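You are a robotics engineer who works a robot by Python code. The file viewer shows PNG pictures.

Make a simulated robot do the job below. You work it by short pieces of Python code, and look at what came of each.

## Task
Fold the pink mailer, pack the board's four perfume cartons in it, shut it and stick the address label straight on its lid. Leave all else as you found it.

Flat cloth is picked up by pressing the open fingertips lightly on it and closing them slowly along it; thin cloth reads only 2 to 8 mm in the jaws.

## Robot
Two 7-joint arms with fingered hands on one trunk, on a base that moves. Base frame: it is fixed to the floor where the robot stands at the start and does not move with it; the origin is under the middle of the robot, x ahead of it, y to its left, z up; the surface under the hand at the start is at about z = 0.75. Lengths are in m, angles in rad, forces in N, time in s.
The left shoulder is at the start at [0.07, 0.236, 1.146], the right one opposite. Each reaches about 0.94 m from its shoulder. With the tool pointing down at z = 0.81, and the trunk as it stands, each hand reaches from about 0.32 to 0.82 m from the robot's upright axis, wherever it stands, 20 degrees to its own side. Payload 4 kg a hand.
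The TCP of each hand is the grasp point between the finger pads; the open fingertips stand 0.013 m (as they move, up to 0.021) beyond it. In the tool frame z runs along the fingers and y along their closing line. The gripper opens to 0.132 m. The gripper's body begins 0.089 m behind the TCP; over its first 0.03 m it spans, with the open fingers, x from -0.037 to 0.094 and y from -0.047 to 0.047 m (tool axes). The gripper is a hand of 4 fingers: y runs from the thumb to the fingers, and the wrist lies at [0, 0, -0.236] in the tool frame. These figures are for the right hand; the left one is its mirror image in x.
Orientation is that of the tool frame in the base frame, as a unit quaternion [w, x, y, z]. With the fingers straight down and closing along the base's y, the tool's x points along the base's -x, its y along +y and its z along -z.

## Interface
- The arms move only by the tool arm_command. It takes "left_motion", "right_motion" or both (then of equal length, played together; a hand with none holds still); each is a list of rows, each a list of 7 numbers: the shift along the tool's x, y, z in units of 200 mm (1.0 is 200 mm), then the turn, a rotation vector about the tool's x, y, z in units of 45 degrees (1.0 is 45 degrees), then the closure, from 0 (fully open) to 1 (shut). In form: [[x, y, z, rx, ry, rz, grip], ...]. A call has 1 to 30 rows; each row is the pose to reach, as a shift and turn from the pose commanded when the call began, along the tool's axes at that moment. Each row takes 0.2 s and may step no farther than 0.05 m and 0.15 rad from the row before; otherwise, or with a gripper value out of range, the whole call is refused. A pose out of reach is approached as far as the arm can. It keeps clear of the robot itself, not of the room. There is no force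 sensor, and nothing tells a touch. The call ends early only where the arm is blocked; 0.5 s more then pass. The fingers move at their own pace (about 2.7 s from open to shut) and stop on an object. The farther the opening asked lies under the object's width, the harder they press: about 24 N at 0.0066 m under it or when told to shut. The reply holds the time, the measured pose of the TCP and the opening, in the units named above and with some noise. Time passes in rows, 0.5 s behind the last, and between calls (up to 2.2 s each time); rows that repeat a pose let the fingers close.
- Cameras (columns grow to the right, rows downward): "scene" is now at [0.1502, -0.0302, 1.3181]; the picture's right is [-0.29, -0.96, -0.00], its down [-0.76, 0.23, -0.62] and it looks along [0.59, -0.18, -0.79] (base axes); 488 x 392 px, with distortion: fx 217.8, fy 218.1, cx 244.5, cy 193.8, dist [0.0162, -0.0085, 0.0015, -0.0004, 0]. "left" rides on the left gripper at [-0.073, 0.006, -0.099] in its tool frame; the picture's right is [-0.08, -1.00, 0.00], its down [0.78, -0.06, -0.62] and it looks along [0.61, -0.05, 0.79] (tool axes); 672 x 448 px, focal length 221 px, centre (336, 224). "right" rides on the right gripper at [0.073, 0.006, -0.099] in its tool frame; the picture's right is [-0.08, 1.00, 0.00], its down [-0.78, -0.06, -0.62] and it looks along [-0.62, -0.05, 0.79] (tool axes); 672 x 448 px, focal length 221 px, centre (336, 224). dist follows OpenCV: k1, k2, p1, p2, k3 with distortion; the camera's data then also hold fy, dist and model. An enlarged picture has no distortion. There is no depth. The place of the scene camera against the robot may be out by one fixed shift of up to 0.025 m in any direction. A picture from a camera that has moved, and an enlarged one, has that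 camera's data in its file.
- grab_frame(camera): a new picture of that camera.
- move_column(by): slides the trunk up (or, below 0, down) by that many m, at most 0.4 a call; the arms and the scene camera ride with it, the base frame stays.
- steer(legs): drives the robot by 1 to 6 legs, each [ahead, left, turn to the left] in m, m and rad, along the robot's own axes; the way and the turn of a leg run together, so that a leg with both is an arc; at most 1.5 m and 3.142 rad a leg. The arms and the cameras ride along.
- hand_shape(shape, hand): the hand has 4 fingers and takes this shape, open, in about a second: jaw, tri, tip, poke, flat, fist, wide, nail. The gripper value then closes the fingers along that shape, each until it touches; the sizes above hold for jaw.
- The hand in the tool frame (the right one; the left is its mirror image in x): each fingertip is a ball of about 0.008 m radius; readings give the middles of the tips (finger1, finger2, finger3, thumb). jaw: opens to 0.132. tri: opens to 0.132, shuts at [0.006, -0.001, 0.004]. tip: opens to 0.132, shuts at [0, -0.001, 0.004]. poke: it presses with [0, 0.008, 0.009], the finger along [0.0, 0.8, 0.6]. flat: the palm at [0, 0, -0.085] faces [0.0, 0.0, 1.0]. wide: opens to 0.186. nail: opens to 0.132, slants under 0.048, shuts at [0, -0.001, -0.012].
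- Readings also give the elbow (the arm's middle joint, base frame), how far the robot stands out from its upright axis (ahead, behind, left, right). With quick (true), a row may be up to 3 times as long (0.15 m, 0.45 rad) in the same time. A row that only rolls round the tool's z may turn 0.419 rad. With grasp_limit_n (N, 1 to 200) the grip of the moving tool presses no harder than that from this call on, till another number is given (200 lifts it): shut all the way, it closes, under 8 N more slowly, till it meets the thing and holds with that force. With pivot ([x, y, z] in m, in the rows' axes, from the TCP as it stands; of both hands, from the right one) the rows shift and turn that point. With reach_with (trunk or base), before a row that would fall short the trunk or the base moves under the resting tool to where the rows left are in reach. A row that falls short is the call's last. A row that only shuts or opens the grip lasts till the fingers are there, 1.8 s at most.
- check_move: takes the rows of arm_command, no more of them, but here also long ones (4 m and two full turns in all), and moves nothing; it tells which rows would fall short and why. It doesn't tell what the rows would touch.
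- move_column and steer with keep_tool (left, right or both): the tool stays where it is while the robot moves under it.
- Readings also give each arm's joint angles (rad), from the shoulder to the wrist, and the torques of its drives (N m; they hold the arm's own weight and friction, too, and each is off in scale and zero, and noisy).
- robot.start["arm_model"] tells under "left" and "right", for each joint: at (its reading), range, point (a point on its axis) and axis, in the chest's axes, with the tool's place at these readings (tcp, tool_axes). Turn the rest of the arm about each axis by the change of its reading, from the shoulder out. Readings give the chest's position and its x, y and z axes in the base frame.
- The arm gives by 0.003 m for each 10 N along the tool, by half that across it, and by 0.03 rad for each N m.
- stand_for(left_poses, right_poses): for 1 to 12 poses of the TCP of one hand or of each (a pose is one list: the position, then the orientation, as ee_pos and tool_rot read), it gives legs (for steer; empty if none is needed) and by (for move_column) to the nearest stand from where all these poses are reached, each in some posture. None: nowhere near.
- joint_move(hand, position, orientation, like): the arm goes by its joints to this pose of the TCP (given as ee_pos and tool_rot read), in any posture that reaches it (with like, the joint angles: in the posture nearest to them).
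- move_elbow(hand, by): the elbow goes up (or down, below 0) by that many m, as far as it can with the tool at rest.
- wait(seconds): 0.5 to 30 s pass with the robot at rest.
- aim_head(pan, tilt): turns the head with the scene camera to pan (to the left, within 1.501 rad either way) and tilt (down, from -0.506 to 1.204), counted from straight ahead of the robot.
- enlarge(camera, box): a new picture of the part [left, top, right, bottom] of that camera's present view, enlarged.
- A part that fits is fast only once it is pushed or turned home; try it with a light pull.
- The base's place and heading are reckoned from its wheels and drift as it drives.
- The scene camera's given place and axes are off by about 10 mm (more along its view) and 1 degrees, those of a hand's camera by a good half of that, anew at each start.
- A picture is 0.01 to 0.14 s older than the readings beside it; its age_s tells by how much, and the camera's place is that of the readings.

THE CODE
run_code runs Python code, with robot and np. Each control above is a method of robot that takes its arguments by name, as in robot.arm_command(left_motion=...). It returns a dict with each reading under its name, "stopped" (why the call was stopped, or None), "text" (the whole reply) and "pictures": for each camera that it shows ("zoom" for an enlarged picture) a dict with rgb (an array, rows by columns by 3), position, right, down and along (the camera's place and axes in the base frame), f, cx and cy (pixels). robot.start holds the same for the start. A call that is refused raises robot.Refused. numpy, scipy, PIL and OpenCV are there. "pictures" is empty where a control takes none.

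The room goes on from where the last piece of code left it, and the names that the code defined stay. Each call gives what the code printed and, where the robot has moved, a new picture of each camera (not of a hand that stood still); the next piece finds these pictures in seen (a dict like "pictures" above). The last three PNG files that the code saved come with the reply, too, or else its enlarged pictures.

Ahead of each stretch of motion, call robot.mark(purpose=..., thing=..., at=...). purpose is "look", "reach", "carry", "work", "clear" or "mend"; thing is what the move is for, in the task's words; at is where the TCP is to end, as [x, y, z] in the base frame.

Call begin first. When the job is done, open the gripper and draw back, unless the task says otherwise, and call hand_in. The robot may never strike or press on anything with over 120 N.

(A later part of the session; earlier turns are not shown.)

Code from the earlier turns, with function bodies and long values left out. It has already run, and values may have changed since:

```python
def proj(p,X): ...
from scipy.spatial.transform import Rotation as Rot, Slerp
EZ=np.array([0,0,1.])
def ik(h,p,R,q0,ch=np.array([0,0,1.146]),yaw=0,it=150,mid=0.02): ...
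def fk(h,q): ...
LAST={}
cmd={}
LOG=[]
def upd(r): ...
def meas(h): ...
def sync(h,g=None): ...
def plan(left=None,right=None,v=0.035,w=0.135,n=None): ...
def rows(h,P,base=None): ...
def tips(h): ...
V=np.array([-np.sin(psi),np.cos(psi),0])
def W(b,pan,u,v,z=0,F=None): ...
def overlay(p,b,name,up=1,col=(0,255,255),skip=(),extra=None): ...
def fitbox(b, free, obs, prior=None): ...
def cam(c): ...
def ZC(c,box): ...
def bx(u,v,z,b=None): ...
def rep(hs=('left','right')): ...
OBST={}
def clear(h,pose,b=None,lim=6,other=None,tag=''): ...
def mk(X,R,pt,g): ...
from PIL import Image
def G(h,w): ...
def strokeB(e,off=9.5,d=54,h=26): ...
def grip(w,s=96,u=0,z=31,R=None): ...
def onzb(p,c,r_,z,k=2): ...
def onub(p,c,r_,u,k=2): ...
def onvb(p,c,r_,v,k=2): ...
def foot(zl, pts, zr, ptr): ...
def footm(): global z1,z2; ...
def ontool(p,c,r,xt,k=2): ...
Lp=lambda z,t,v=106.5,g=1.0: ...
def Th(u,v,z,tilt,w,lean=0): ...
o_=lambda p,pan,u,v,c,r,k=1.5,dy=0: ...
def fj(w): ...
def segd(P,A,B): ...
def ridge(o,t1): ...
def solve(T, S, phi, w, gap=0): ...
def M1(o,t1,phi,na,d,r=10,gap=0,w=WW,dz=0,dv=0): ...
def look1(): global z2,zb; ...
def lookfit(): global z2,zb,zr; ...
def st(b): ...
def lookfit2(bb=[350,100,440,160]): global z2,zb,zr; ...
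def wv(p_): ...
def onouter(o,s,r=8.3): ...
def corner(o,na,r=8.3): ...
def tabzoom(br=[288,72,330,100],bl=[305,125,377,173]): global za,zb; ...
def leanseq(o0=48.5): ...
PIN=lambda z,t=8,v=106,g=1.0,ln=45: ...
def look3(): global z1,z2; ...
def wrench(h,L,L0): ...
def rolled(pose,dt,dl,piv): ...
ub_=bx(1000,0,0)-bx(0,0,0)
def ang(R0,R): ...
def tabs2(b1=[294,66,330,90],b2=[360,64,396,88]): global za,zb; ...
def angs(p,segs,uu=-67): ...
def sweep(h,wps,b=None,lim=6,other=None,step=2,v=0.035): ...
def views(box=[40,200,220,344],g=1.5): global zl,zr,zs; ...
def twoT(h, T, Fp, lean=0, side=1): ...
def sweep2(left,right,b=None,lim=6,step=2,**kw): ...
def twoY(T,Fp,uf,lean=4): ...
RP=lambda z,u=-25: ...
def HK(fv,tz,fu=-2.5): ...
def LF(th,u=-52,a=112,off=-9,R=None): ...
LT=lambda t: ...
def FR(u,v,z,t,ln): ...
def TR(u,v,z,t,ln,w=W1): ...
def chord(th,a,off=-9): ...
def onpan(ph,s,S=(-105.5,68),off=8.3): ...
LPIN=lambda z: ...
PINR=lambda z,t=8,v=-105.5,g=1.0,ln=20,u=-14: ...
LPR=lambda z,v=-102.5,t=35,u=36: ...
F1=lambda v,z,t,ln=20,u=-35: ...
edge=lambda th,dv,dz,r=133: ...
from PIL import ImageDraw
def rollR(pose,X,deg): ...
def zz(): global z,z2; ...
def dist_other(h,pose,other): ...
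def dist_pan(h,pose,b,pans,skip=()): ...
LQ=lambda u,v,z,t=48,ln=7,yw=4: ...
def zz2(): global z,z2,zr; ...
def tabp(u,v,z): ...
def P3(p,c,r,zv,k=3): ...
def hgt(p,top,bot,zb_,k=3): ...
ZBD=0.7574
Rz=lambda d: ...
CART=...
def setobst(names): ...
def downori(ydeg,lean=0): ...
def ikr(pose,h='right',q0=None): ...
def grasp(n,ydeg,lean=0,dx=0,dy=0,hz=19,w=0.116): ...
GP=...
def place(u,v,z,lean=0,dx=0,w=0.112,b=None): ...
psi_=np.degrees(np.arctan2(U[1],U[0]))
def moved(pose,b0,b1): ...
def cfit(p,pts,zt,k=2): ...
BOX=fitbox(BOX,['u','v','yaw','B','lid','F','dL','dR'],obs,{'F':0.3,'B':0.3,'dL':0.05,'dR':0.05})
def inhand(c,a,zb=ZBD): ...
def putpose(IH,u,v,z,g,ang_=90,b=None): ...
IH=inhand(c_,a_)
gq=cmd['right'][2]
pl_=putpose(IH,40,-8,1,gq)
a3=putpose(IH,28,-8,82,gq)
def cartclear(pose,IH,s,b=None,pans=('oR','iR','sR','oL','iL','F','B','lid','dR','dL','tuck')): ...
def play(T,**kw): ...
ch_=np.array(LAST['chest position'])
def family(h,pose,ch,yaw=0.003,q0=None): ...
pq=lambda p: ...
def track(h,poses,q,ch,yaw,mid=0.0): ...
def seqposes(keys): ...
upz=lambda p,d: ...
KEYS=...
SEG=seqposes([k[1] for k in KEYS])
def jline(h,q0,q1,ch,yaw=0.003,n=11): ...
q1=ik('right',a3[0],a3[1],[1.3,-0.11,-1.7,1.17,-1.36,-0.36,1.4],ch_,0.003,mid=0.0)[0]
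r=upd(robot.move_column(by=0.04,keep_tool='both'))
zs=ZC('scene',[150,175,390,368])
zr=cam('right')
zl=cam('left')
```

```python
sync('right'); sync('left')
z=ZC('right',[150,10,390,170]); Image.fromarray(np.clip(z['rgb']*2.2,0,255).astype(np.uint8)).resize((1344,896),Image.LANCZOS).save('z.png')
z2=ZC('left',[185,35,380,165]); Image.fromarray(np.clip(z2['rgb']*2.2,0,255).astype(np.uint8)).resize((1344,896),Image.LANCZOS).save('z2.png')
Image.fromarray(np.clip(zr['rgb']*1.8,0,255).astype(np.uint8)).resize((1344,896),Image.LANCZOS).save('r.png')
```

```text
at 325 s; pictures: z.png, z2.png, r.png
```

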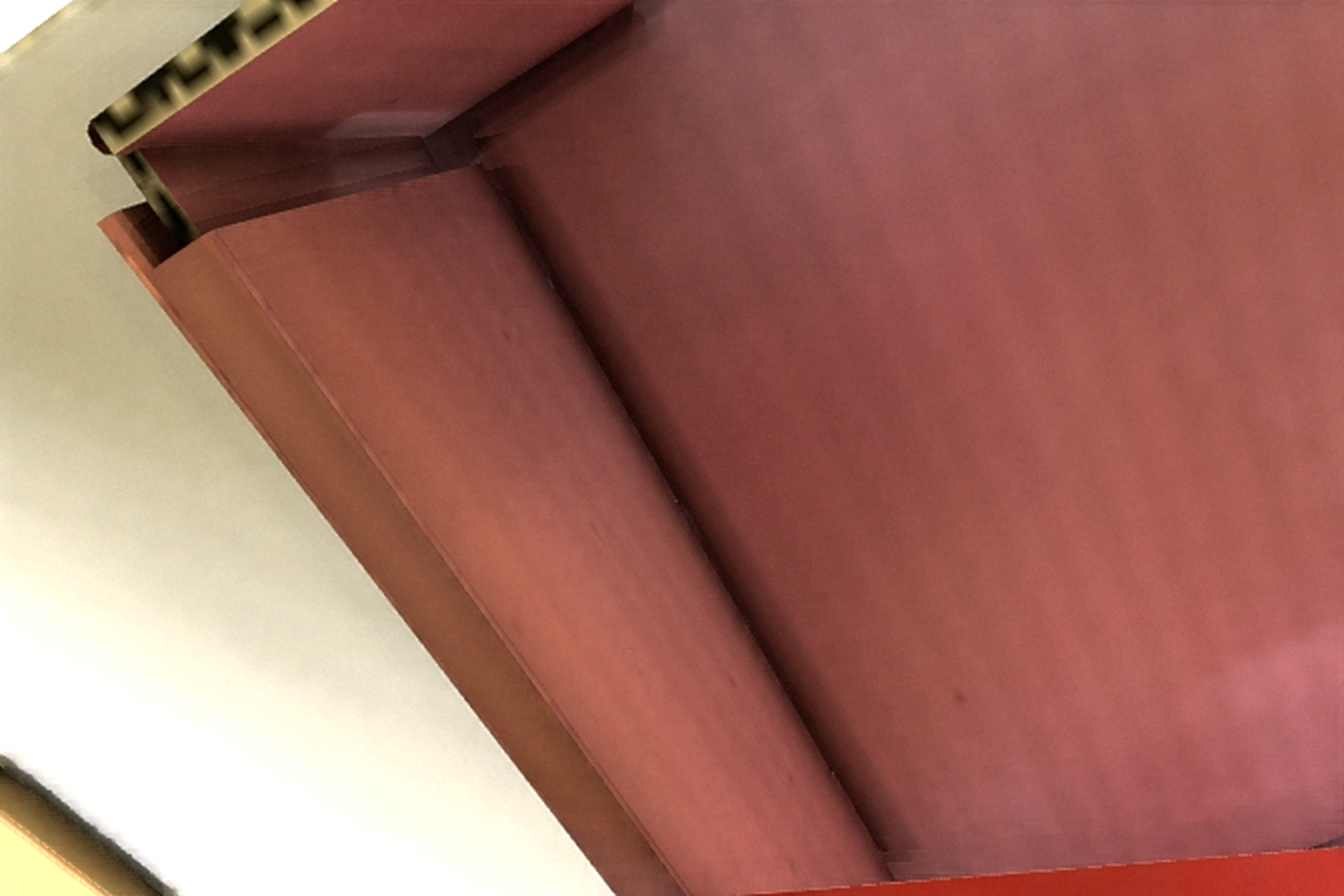

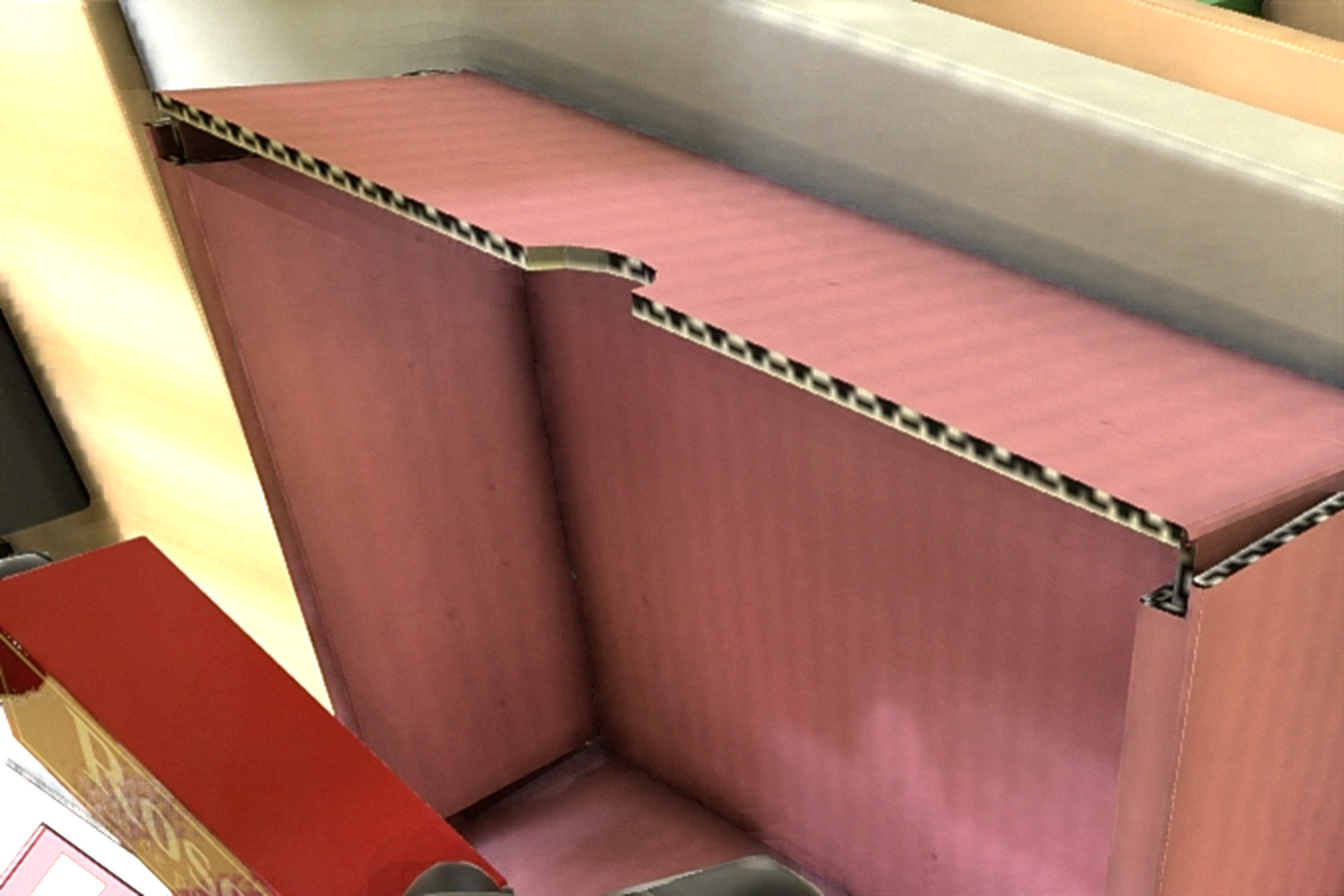

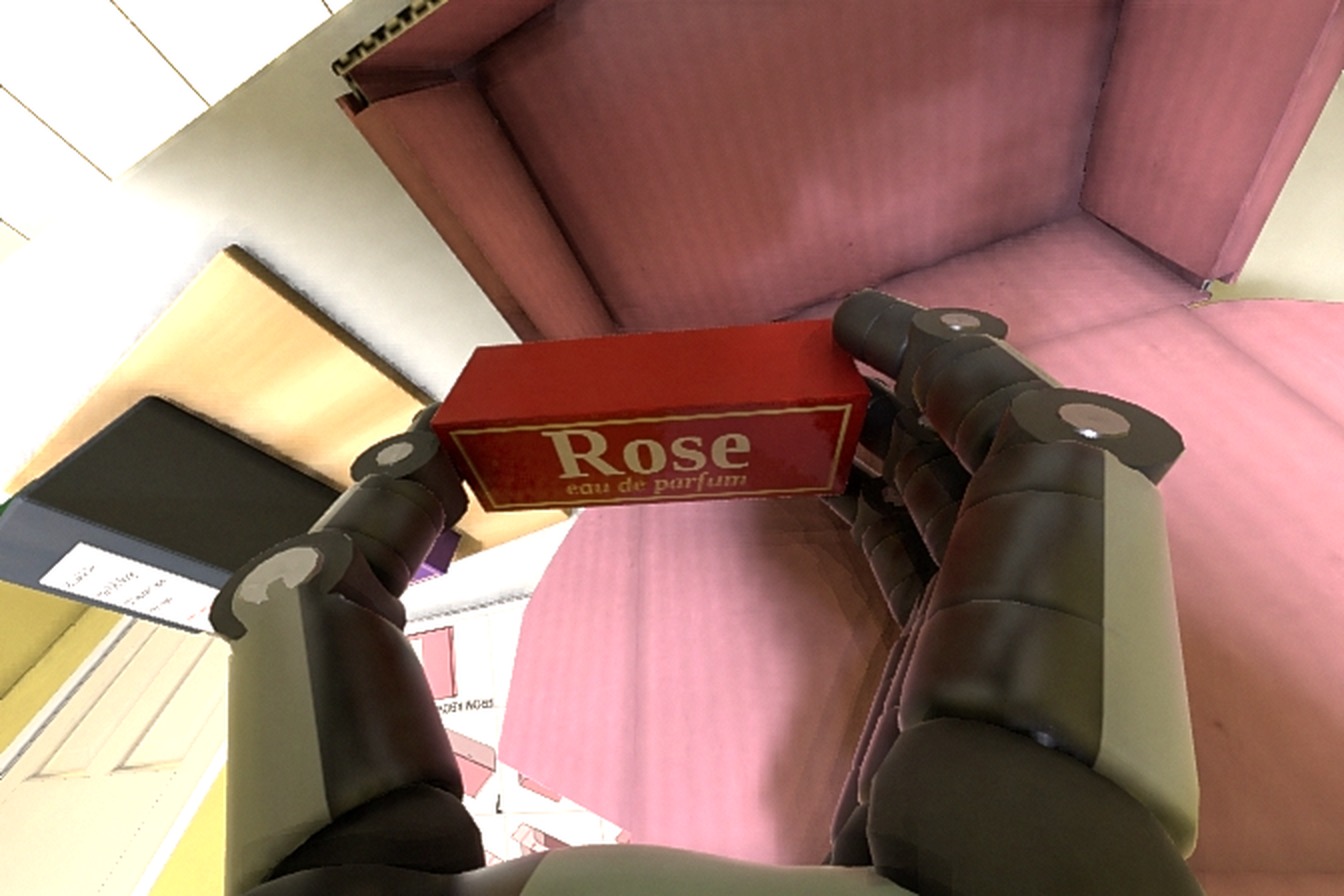

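```python
obsR=[o_(z,'F',-132,-105.3,112,138,2),o_(z,'oR',-70.5,-172.2,108,218,2),o_(z,'base',-63.3,-99.7,483,165,2),o_(zr,'base',63.3,99.7,1082,208,2),o_(zr,'lid',131.5,97.5,1188,305,2),o_(zr,'oL',70.5,172.2,1236,281,2),o_(zr,'dR',240,-151.5,498,761,2)]
obsL=[o_(z2,'F',-132,-105.3,160,100,2),o_(z2,'F',-132,105.3,1187,538,2),o_(z2,'base',-69,-108,466,71,2),o_(z2,'base',63.3,-99.7,596,735,2),o_(zl,'dL',240,151.5,620,637,2),o_(zl,'base',-69,108,792,196,2)]
obsS=[o_(zs,'lid',266,97.5,193,105,2),o_(zs,'dL',240,151.5,131,119,2),o_(zs,'dR',240,-151.5,496,142,2),o_(zs,'F',-132,105.3,167,358,2),o_(zs,'base',-69,108,178,381,2),o_(zs,'base',-69,-108,424,400,2)]
pr={'F':0.3,'B':0.3,'dL':0.05,'dR':0.05,'lid':0.2,'z':0.3}
for nm_,ob in (('R',obsR),('L',obsL),('S',obsS),('all',obsR+obsL+obsS)):
    print(nm_); bb=fitbox(BOX,['u','v','yaw','z','B','lid','F'],ob,pr)
    if nm_=='R': bR=bb
BOX=dict(bb,z=0)
ch_=np.array(LAST['chest position']); YAW=LAST['robot x, y, heading'][2]
```

```text
R
{'u': -111.5, 'v': -149.2, 'yaw': 1.2, 'z': 1.8, 'B': 84.2, 'lid': 1.7, 'F': 84.1} res [8.3 3.9 0.6 2.8 0.8 1.9 0.3]
L
{'u': -112.3, 'v': -150.5, 'yaw': 0.9, 'z': -0.6, 'B': 83.5, 'lid': 0.4, 'F': 84.7} res [1.1 0.3 1.5 5.  2.  0.5]
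S
{'u': -110.0, 'v': -148.7, 'yaw': 1.1, 'z': 1.1, 'B': 83.5, 'lid': 1.0, 'F': 86.1} res [0.5 1.1 0.2 0.1 0.4 0.1]
all
{'u': -111.7, 'v': -149.5, 'yaw': 1.3, 'z': 0.9, 'B': 84.0, 'lid': 0.8, 'F': 84.1} res [7.3 5.4 1.2 3.5 2.6 1.8 2.6 4.8 1.1 6.6 4.4 2.  1.2 1.3 2.5 1.1 2.7 1.
 1.2]
at 325 s; pictures: none, as the robot has not moved
```

```python
Bold=dict(BOX,u=-111.2,v=-153.6,yaw=0.7)
for n in CART:
    p=moved((np.r_[CART[n]['c'],0.76],Rz(CART[n]['a']),0),Bold,BOX); CART[n]['c']=p[0][:2]; CART[n]['a']+=BOX['yaw']-0.7
for n in ('disp','label','bar','board'):
    p=moved((OBST[n][0],OBST[n][1],0),Bold,BOX); OBST[n]=(p[0],p[1],OBST[n][2])
setobst(['lav','lily','samp'])
IH=(IH[0]+np.array([0,-0.0015,0]),IH[1])
a3=putpose(IH,26,-16,78,gq); a4=putpose(IH,34,-14,35,gq); pl_=putpose(IH,39,-14,0.7,gq)
T=plan(right=[a3,a4,pl_+(0.012,)],v=0.03)['right']
for p in T: clear('right',p,BOX,8,tag=str(cartclear(p,IH,CART['rose']['s'])))
def chkT(T,h='right'):
    r=robot.check_move(**{h+'_motion':rows(h,T[-30:] if len(T)<=30 else [T[i] for i in np.linspace(0,len(T)-1,30).round().astype(int)])}); t=r['text'].split('\n')[0]; print(t); return 'every row' in t
if chkT(T):
    robot.mark(purpose='carry',thing='Rose perfume carton',at=list(map(float,pl_[0])))
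    play({'right':T})
    rep(('right',)); views([150,175,390,368])
```

```text
(21.1, 'iR') [19, -51, 109] 
(22.1, 'iR') [20, -31, 106] 
(33.4, 'lid') [21, -11, 102] 
(25.4, 'B') [26, -10, 74] 
(19.9, 'B') [30, -9, 54] 
(17.1, 'B') [31, -9, 42] 
(14.2, 'B') [33, -9, 31] f3T-B:7
(12.8, 'B') [34, -9, 25] f3T-B:6 fin-lid:7
every row is in reach
right t=326.9 tcp(box) [33.4 -7.2 27.4] err [-0.4  1.8  2.1] rot [ 0.2  -0.2  -0.05] w 0.0888 elb [ 0.2   -0.298  1.031] q [ 0.18  0.04 -0.43  1.47 -0.1  -1.52 -0.7 ]
   tool [[23.4, 51.3, 5.0], [-0.3, 54.1, 5.6], [-23.3, 48.7, 4.6], [0.5, -59.9, 3.7]]
   box [[10.9, 44.1, 18.9], [34.4, 46.9, 21.7], [57.1, 41.6, 26.1], [33.5, -67.1, 23.9]] tq [12.49, -2.68, 0.4, 8.6, 0.12, 0.15, 0.02]
at 327 s; pictures: scene, right, s.png, r.png, l.png
```

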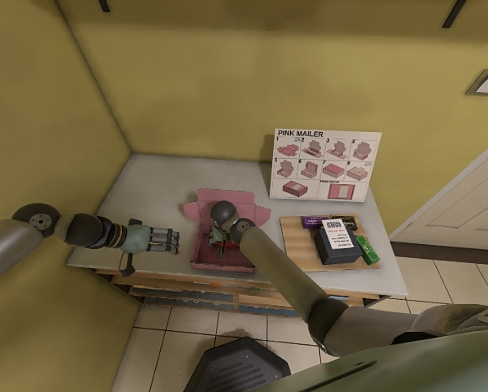

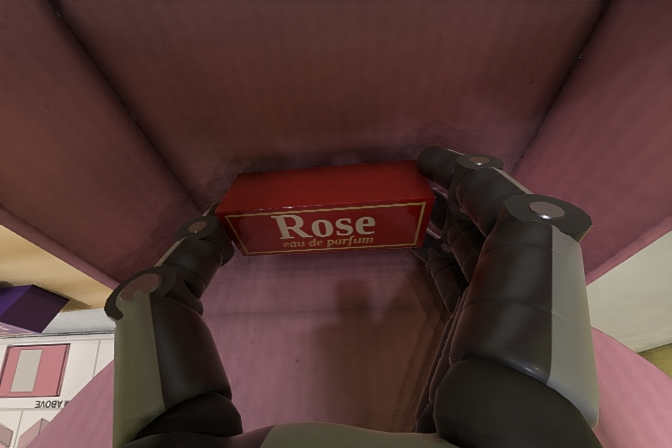

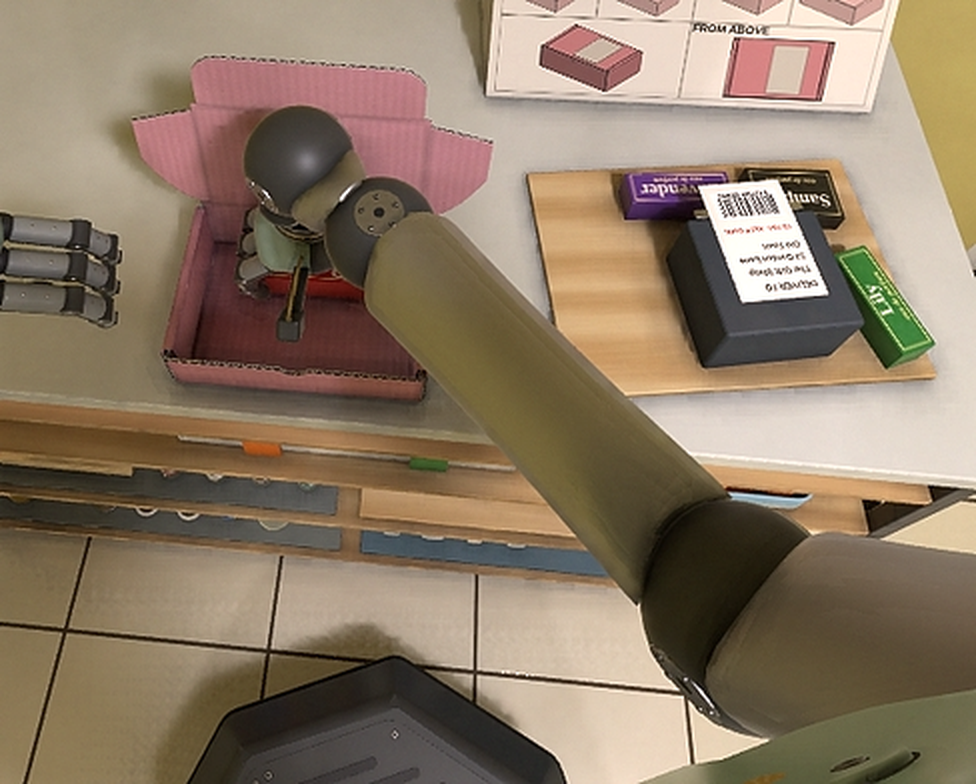

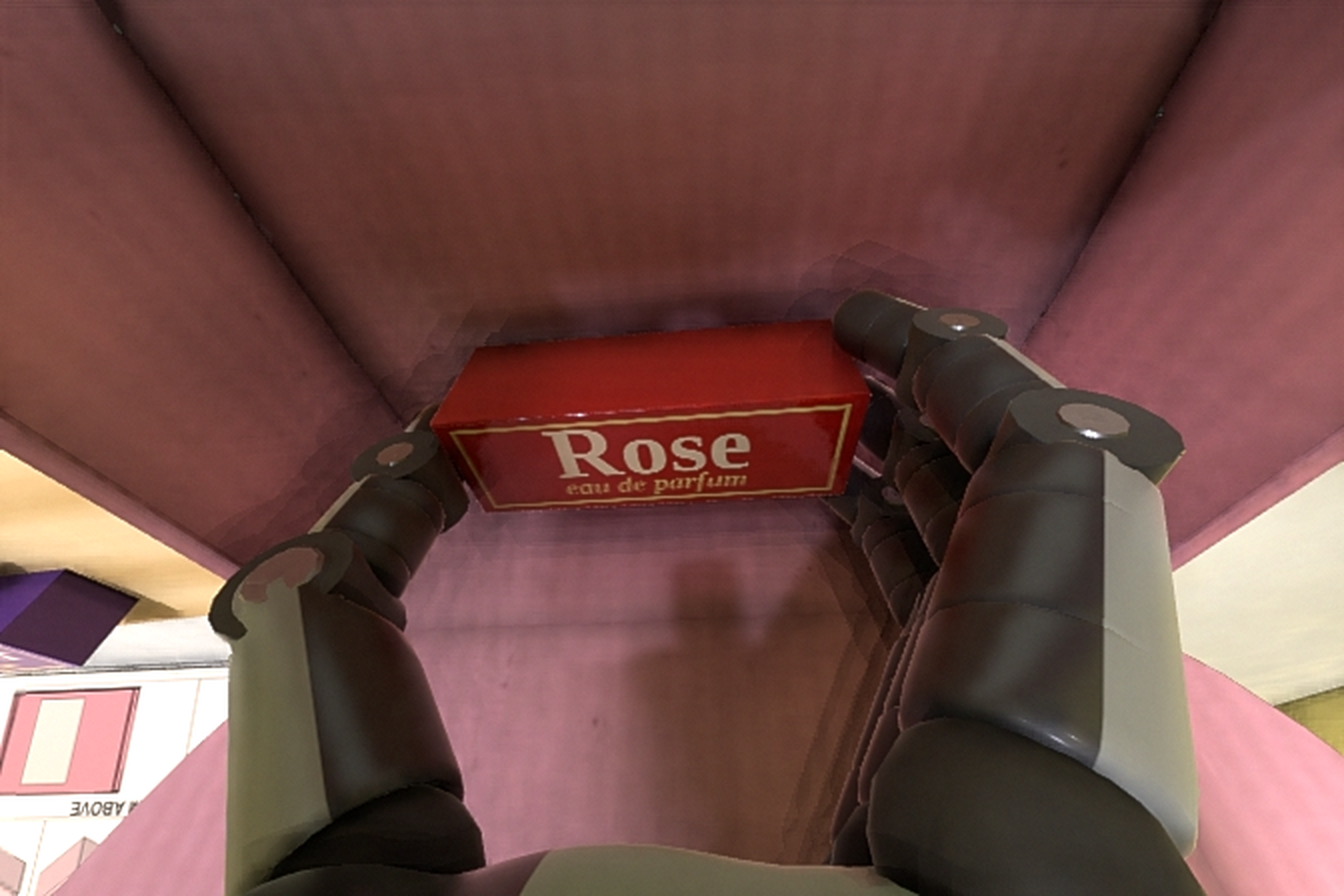

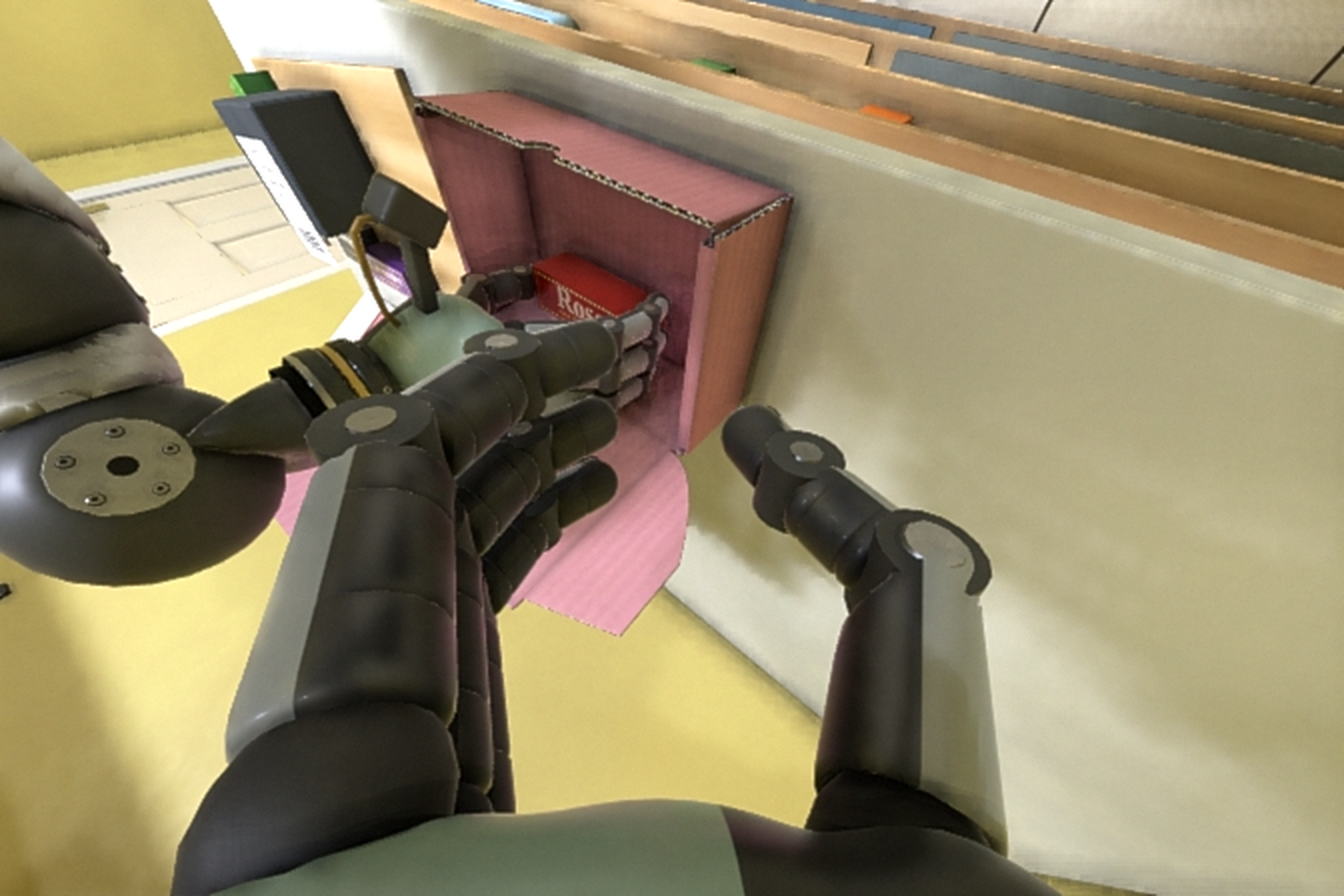

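```python
zb=ZC('scene',[275,205,385,293]); Image.fromarray(np.clip(zb['rgb']*1.4,0,255).astype(np.uint8)).resize((1464,1176),Image.LANCZOS).save('z.png')
```

```text
at 327 s; pictures: z.png
```

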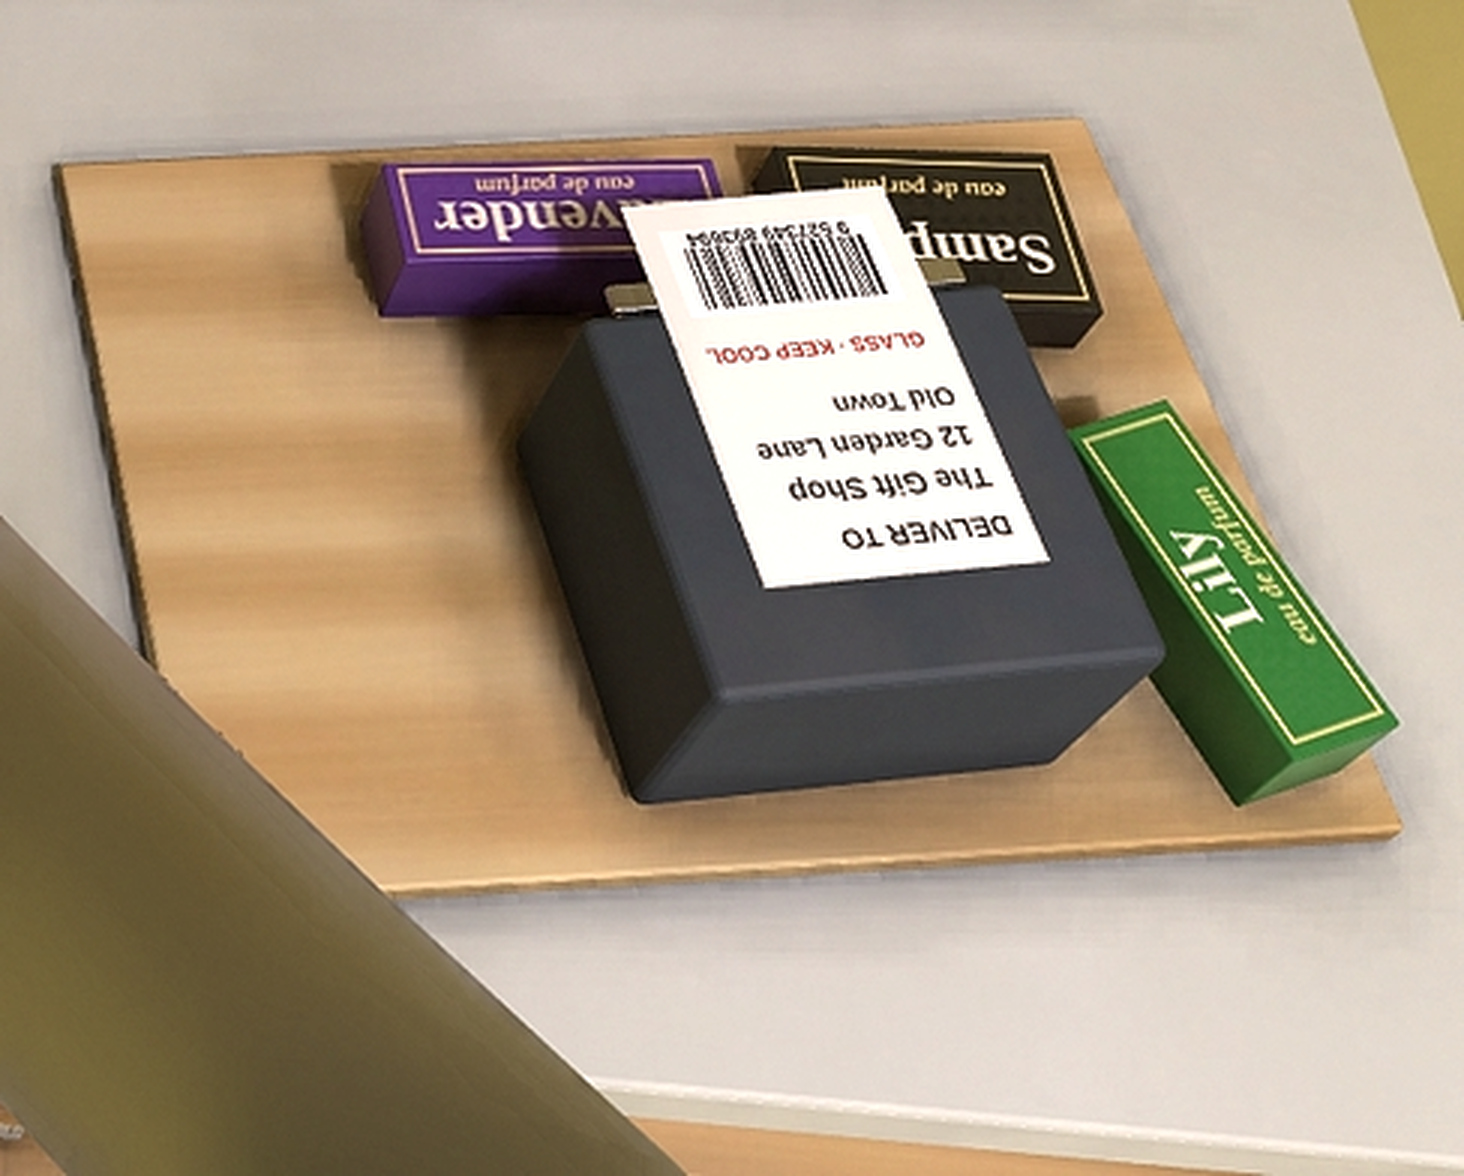

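```python
M_={}
for n,pts,h in (('lav',[(384,164),(712,159),(407,258)],0.033),('lily',[(1070,430),(1165,399),(1399,724),(1295,757)],0.033),('samp',[(774,148),(1050,152),(1103,312)],0.022),('board',[(62,164),(1085,118),(1403,825)],0),('disp',[(584,322),(1001,287),(1166,655),(714,697)],0.075),('label',[(621,208),(883,186),(1050,561),(765,588)],0.076),('bar',[(605,286),(958,256),(967,279),(611,307)],0.076)):
    X=np.array([P3(zb,c,r,ZBD+h) for c,r in pts]); M_[n]=X; print(n,np.round(X[:,:2],4).tolist(),[round(float(np.linalg.norm(X[i+1]-X[i])),4) for i in range(len(X)-1)],[round(float(np.degrees(np.arctan2(*(X[i+1]-X[i])[1::-1]))),1) for i in range(len(X)-1)])
print({n:(np.round(c['c'],4),round(c['a'],1)) for n,c in CART.items()})
print('lav',(M_['lav'][1]+M_['lav'][2])[:2]/2,'lily',M_['lily'].mean(0)[:2],'samp',(M_['samp'][0]+M_['samp'][2])[:2]/2,'disp',M_['disp'].mean(0)[:2],OBST['disp'][0],'label',M_['label'].mean(0)[:2],OBST['label'][0])
```

```text
lav [[0.6075, -0.3628], [0.6081, -0.4624], [0.575, -0.3634]] [0.0996, 0.1044] [-89.6, 108.5]
lily [[0.5171, -0.5408], [0.5265, -0.5713], [0.4306, -0.5996], [0.4221, -0.5684]] [0.032, 0.1, 0.0323] [-73.0, -163.6, 105.2]
samp [[0.6188, -0.4879], [0.6164, -0.5728], [0.5608, -0.57]] [0.0849, 0.0557] [-91.6, 177.2]
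board [[0.6293, -0.273], [0.6429, -0.602], [0.4154, -0.6113]] [0.3293, 0.2277] [-87.6, -177.7]
disp [[0.5299, -0.3934], [0.5394, -0.5115], [0.4331, -0.5194], [0.4237, -0.4014]] [0.1186, 0.1067, 0.1183] [-85.4, -175.8, 94.5]
label [[0.5653, -0.4118], [0.5717, -0.4879], [0.4584, -0.4977], [0.452, -0.4217]] [0.0764, 0.1137, 0.0763] [-85.2, -175.0, 94.8]
bar [[0.5405, -0.4014], [0.5488, -0.5021], [0.5415, -0.5023], [0.5339, -0.4014]] [0.1011, 0.0073, 0.1011] [-85.3, -178.3, 94.3]
{'rose': (array([ 0.4587, -0.3131]), 2.8), 'lav': (array([ 0.5892, -0.4133]), 90.1), 'lily': (array([ 0.4723, -0.5706]), 16.1), 'samp': (array([ 0.591 , -0.5317]), 88.1)}
lav [ 0.59157929 -0.41289959] lily [ 0.47408222 -0.5700463 ] samp [ 0.58978551 -0.528944  ] disp [ 0.48154395 -0.45642469] [ 0.48088492 -0.45866079  0.795     ] label [ 0.51182197 -0.45474931] [ 0.5105592  -0.45604991  0.8335    ]
at 327 s; pictures: none, as the robot has not moved
```

```python
CART['lav'].update(c=np.array([0.5905,-0.4135]),a=90.2); CART['lily'].update(c=np.array([0.473,-0.5705]),a=16.1); CART['samp'].update(c=np.array([0.590,-0.530]),a=88.1)
OBST['label']=(np.array([0.5115,-0.455,0.8335]),Rz(4.9),OBST['label'][2])
def inbox(n,u,v,z,a=90):
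    X=W(BOX,'base',u,v); CART[n].update(c=X[:2],a=psi_+BOX['yaw']+a,zb=X[2]+z/1000)
inbox('rose',39,-13,1); setobst(list(CART))
gO=G('right',0.109)
p0=cmd['right']; rel=(p0[0]-EZ*0.001,p0[1],gO)
GP['lav']=grasp('lav',90.2,-3,-1,1.0,w=0.109)
hov=upz(GP['lav'],0.075)
u1=(rel[0]+EZ*0.06-ub_*0.008,rel[1],gO)
m1=mk(bx(15,-90,98),downori(86,5),[0,0,0.0045],gO); m2=mk(bx(40,-225,102),downori(88,1),[0,0,0.0045],gO)
cmd_save=list(cmd['right']); cmd['right']=list(rel)
T=plan(right=[u1+(0.025,),m1,m2,hov],v=0.04)['right']; cmd['right']=cmd_save
for p in T: clear('right',p,BOX,10)
for dz in (0.05,0.025,0): clear('right',upz(GP['lav'],dz),BOX,14)
if chkT([rel]+T):
    robot.mark(purpose='clear',thing='Rose perfume carton',at=list(map(float,u1[0])))
    play({'right':[(rel[0],rel[1],p0[2]),rel]+T[:3]})
    robot.mark(purpose='reach',thing='Lavender perfume carton',at=list(map(float,GP['lav'][0])))
    play({'right':T[3:]})
    rep(('right',)); views([150,175,390,368])
```

```text
[32, -9, 37] f3T-B:8 fin-lid:10 f2T-rose:9 f3T-rose:9 thT-rose:1
 [29, -8, 61] 
 [25, -11, 85] 
 [20, -49, 93] 
 [15, -88, 102] 
 [22, -127, 104] 
 [29, -166, 105] 
 [36, -206, 106] 
 [53, -240, 106] 
 [80, -270, 105] 
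 [106, -300, 104] thT-label:10
 [133, -330, 104] 
 [146, -345, 103] 
 [146, -345, 78] thd-label:12
 [146, -345, 53] thm-label:12 f1T-lav:11 f2T-lav:9 f3T-lav:10 thT-lav:9
 [146, -345, 28] f1T-board:12 f2T-board:11 f3T-board:9 thT-board:10 thm-label:12 f1T-lav:7 f2T-lav:6 f3T-lav:7 thT-lav:4 thd-samp:2
every row is in reach
right t=331.8 tcp(box) [ 145.3 -346.7  102.8] err [-0.5 -2.2 -0.5] rot [-0.01  0.09 -0.09] w 0.109 elb [ 0.253 -0.337  1.048] q [ 0.32  0.12  0.52  1.46 -0.27 -1.85 -1.57]
   tool [[23.4, 62.5, 4.7], [-0.2, 62.1, 5.5], [-23.8, 62.4, 5.2], [0.5, -65.2, 3.1]]
   box [[115.9, -286.6, 99.4], [139.4, -284.9, 97.3], [162.9, -282.4, 96.3], [150.7, -411.7, 99.7]] tq [13.54, 6.13, -0.75, 7.87, -0.13, -0.07, -0.11]
at 332 s; pictures: scene, right, s.png, r.png, l.png
```

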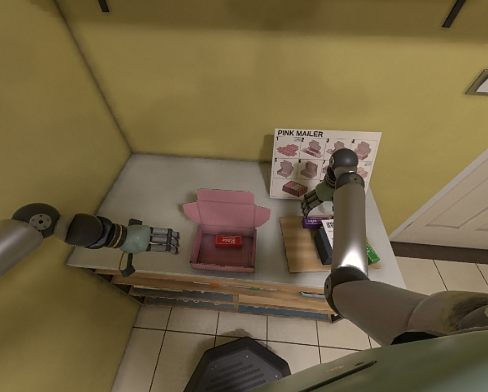

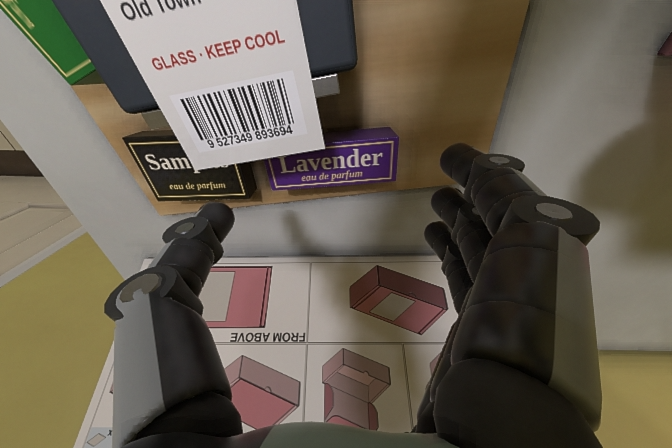

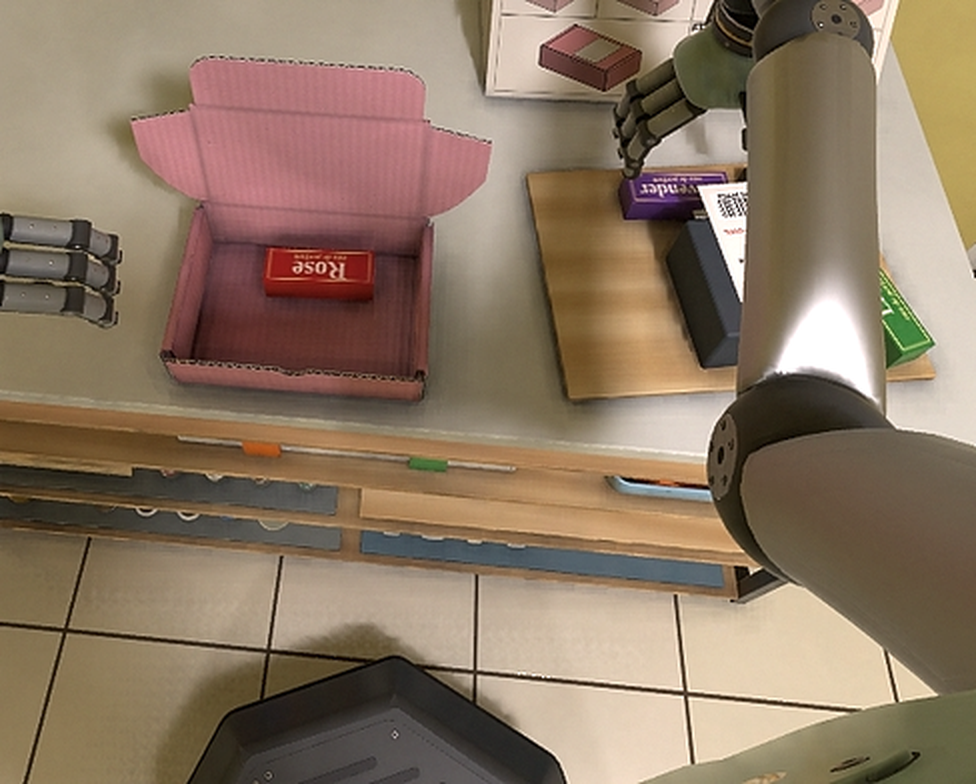

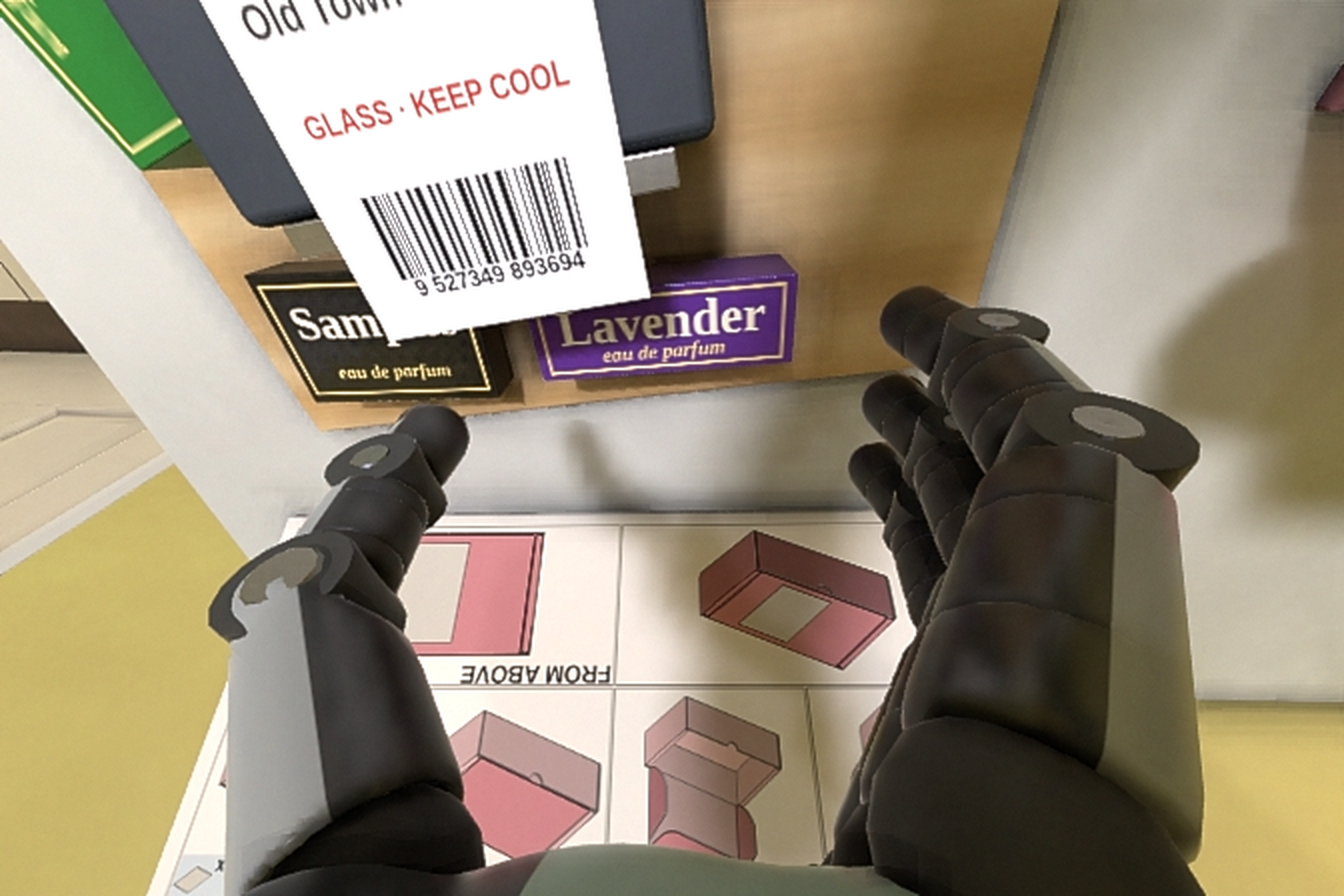

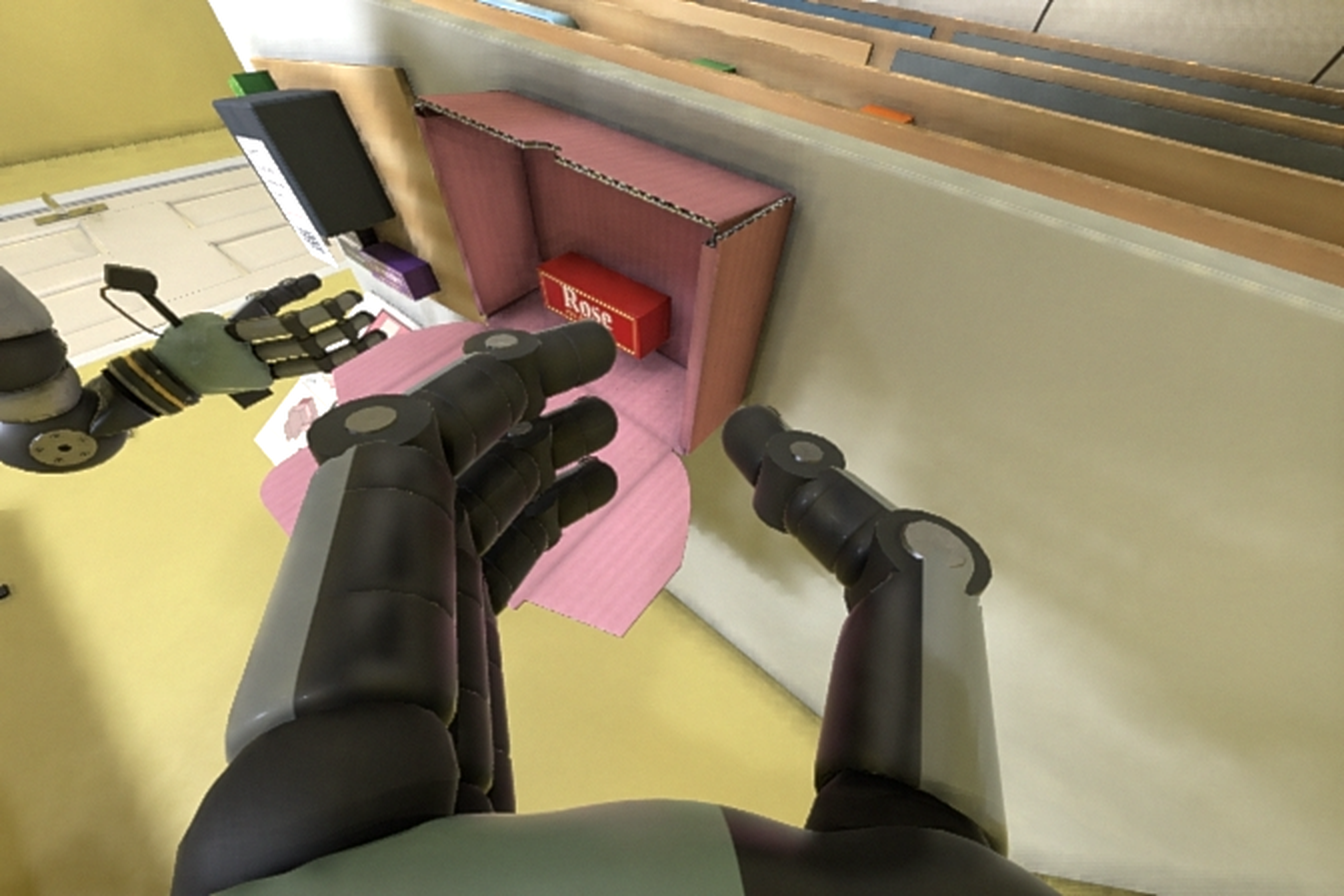

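```python
for n,pts,zt in (('lav',[(798,273),(792,362),(545,381)],0.7904),('samp',[(497,396),(314,401),(245,276)],0.7794),('label',[(650,298),(389,340)],0.8335),('bar',[(676,146),(680,186),(283,228),(299,258)],0.833)):
    print(n,np.round(np.array([P3(zr,c,r,zt,2) for c,r in pts])[:,:2],4).tolist())
print('tips',np.round(tips('right'),4))
z=ZC('right',[180,150,330,250]); Image.fromarray(np.clip(z['rgb']*1.8,0,255).astype(np.uint8)).resize((1344,896),Image.LANCZOS).save('z.png')
im=Image.open('z.png'); d=ImageDraw.Draw(im)
th=tips('right')[3]
for zv in (0.8507,0.8335,0.7904,0.7794,ZBD):
    X=np.r_[th[:2],zv]; c=proj(z,X)[0]*2; r=0.0095*z['f']/((X-np.array(z['position']))@np.array(z['along']))*2; d.ellipse([c[0]-r,c[1]-r*0.7,c[0]+r,c[1]+r*0.7],outline='cyan')
im.save('z.png')
```

```text
lav [[0.5708, -0.3642], [0.6053, -0.3638], [0.6059, -0.4657]]
samp [[0.6167, -0.4934], [0.6127, -0.5786], [0.5576, -0.5752]]
label [[0.563, -0.4147], [0.5689, -0.4923]]
bar [[0.5291, -0.4049], [0.5371, -0.4046], [0.5381, -0.5063], [0.5453, -0.5063]]
tips [[ 0.5673 -0.3521  0.852 ]
 [ 0.5908 -0.3525  0.8499]
 [ 0.6144 -0.3522  0.8489]
 [ 0.5905 -0.4798  0.8523]]
at 332 s; pictures: z.png
```

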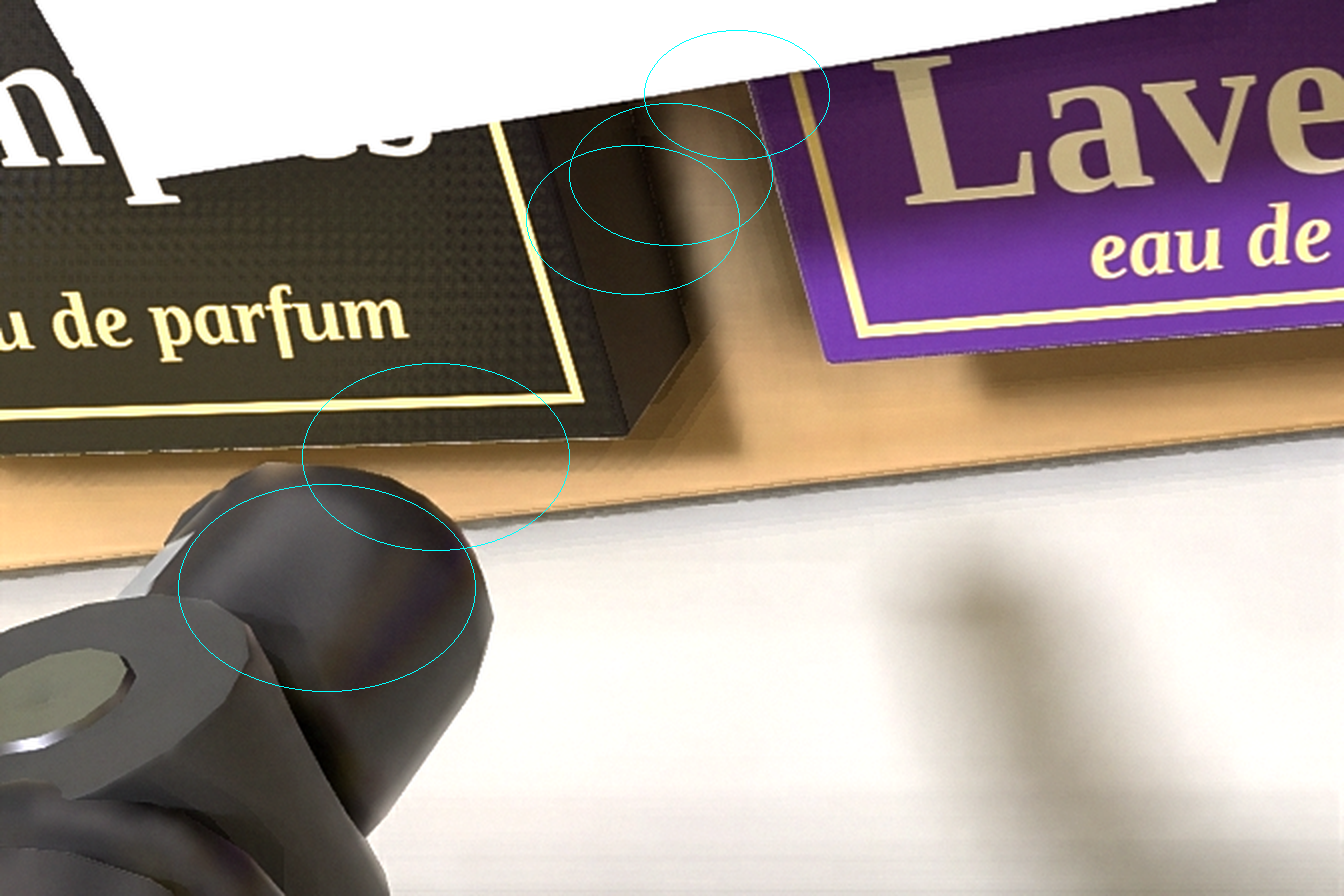

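```python
g=(GP['lav'][0]+np.array([-0.0005,-0.001,0.001]),GP['lav'][1],GP['lav'][2])
robot.mark(purpose='reach',thing='Lavender perfume carton',at=list(map(float,g[0])))
T=plan(right=[g],v=0.02)['right']
play({'right':T})
rep(('right',))
e=meas('right')[0]-g[0]
if e[2]<0.004:
    play({'right':[(g[0],g[1],G('right',0.088))]},grasp_limit_n=20)
rep(('right',)); views([150,175,390,368])
```

```text
right t=333.7 tcp(box) [ 145.3 -346.    31.2] err [-0.1 -0.4  1.9] rot [ 0.12 -0.01 -0.2 ] w 0.109 elb [ 0.25  -0.351  1.046] q [ 0.3   0.15  0.48  1.26 -0.27 -1.64 -1.54]
   tool [[23.4, 62.5, 4.7], [-0.2, 62.1, 5.5], [-23.8, 62.4, 5.2], [0.5, -65.2, 3.1]]
   box [[116.1, -285.9, 27.8], [139.6, -284.1, 25.8], [163.0, -281.7, 24.9], [150.6, -410.9, 28.0]] tq [13.33, 6.72, -0.75, 8.24, 0.02, -0.16, 0.0]
right t=335.0 tcp(box) [ 145.4 -346.4   31.7] err [-0.  -0.8  2.4] rot [ 0.02 -0.13 -0.09] w 0.0851 elb [ 0.247 -0.35   1.044] q [ 0.29  0.15  0.48  1.26 -0.27 -1.64 -1.54]
   tool [[23.7, 50.4, 6.5], [-0.3, 57.6, 4.2], [-22.3, 39.6, 5.6], [0.0, -54.1, 4.6]]
   box [[116.8, -298.4, 26.4], [140.1, -289.0, 27.5], [163.6, -304.9, 25.0], [150.2, -400.3, 27.1]] tq [13.11, 6.4, -0.74, 7.56, -0.04, -0.04, -0.06]
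at 335 s; pictures: scene, right, s.png, r.png, l.png
```

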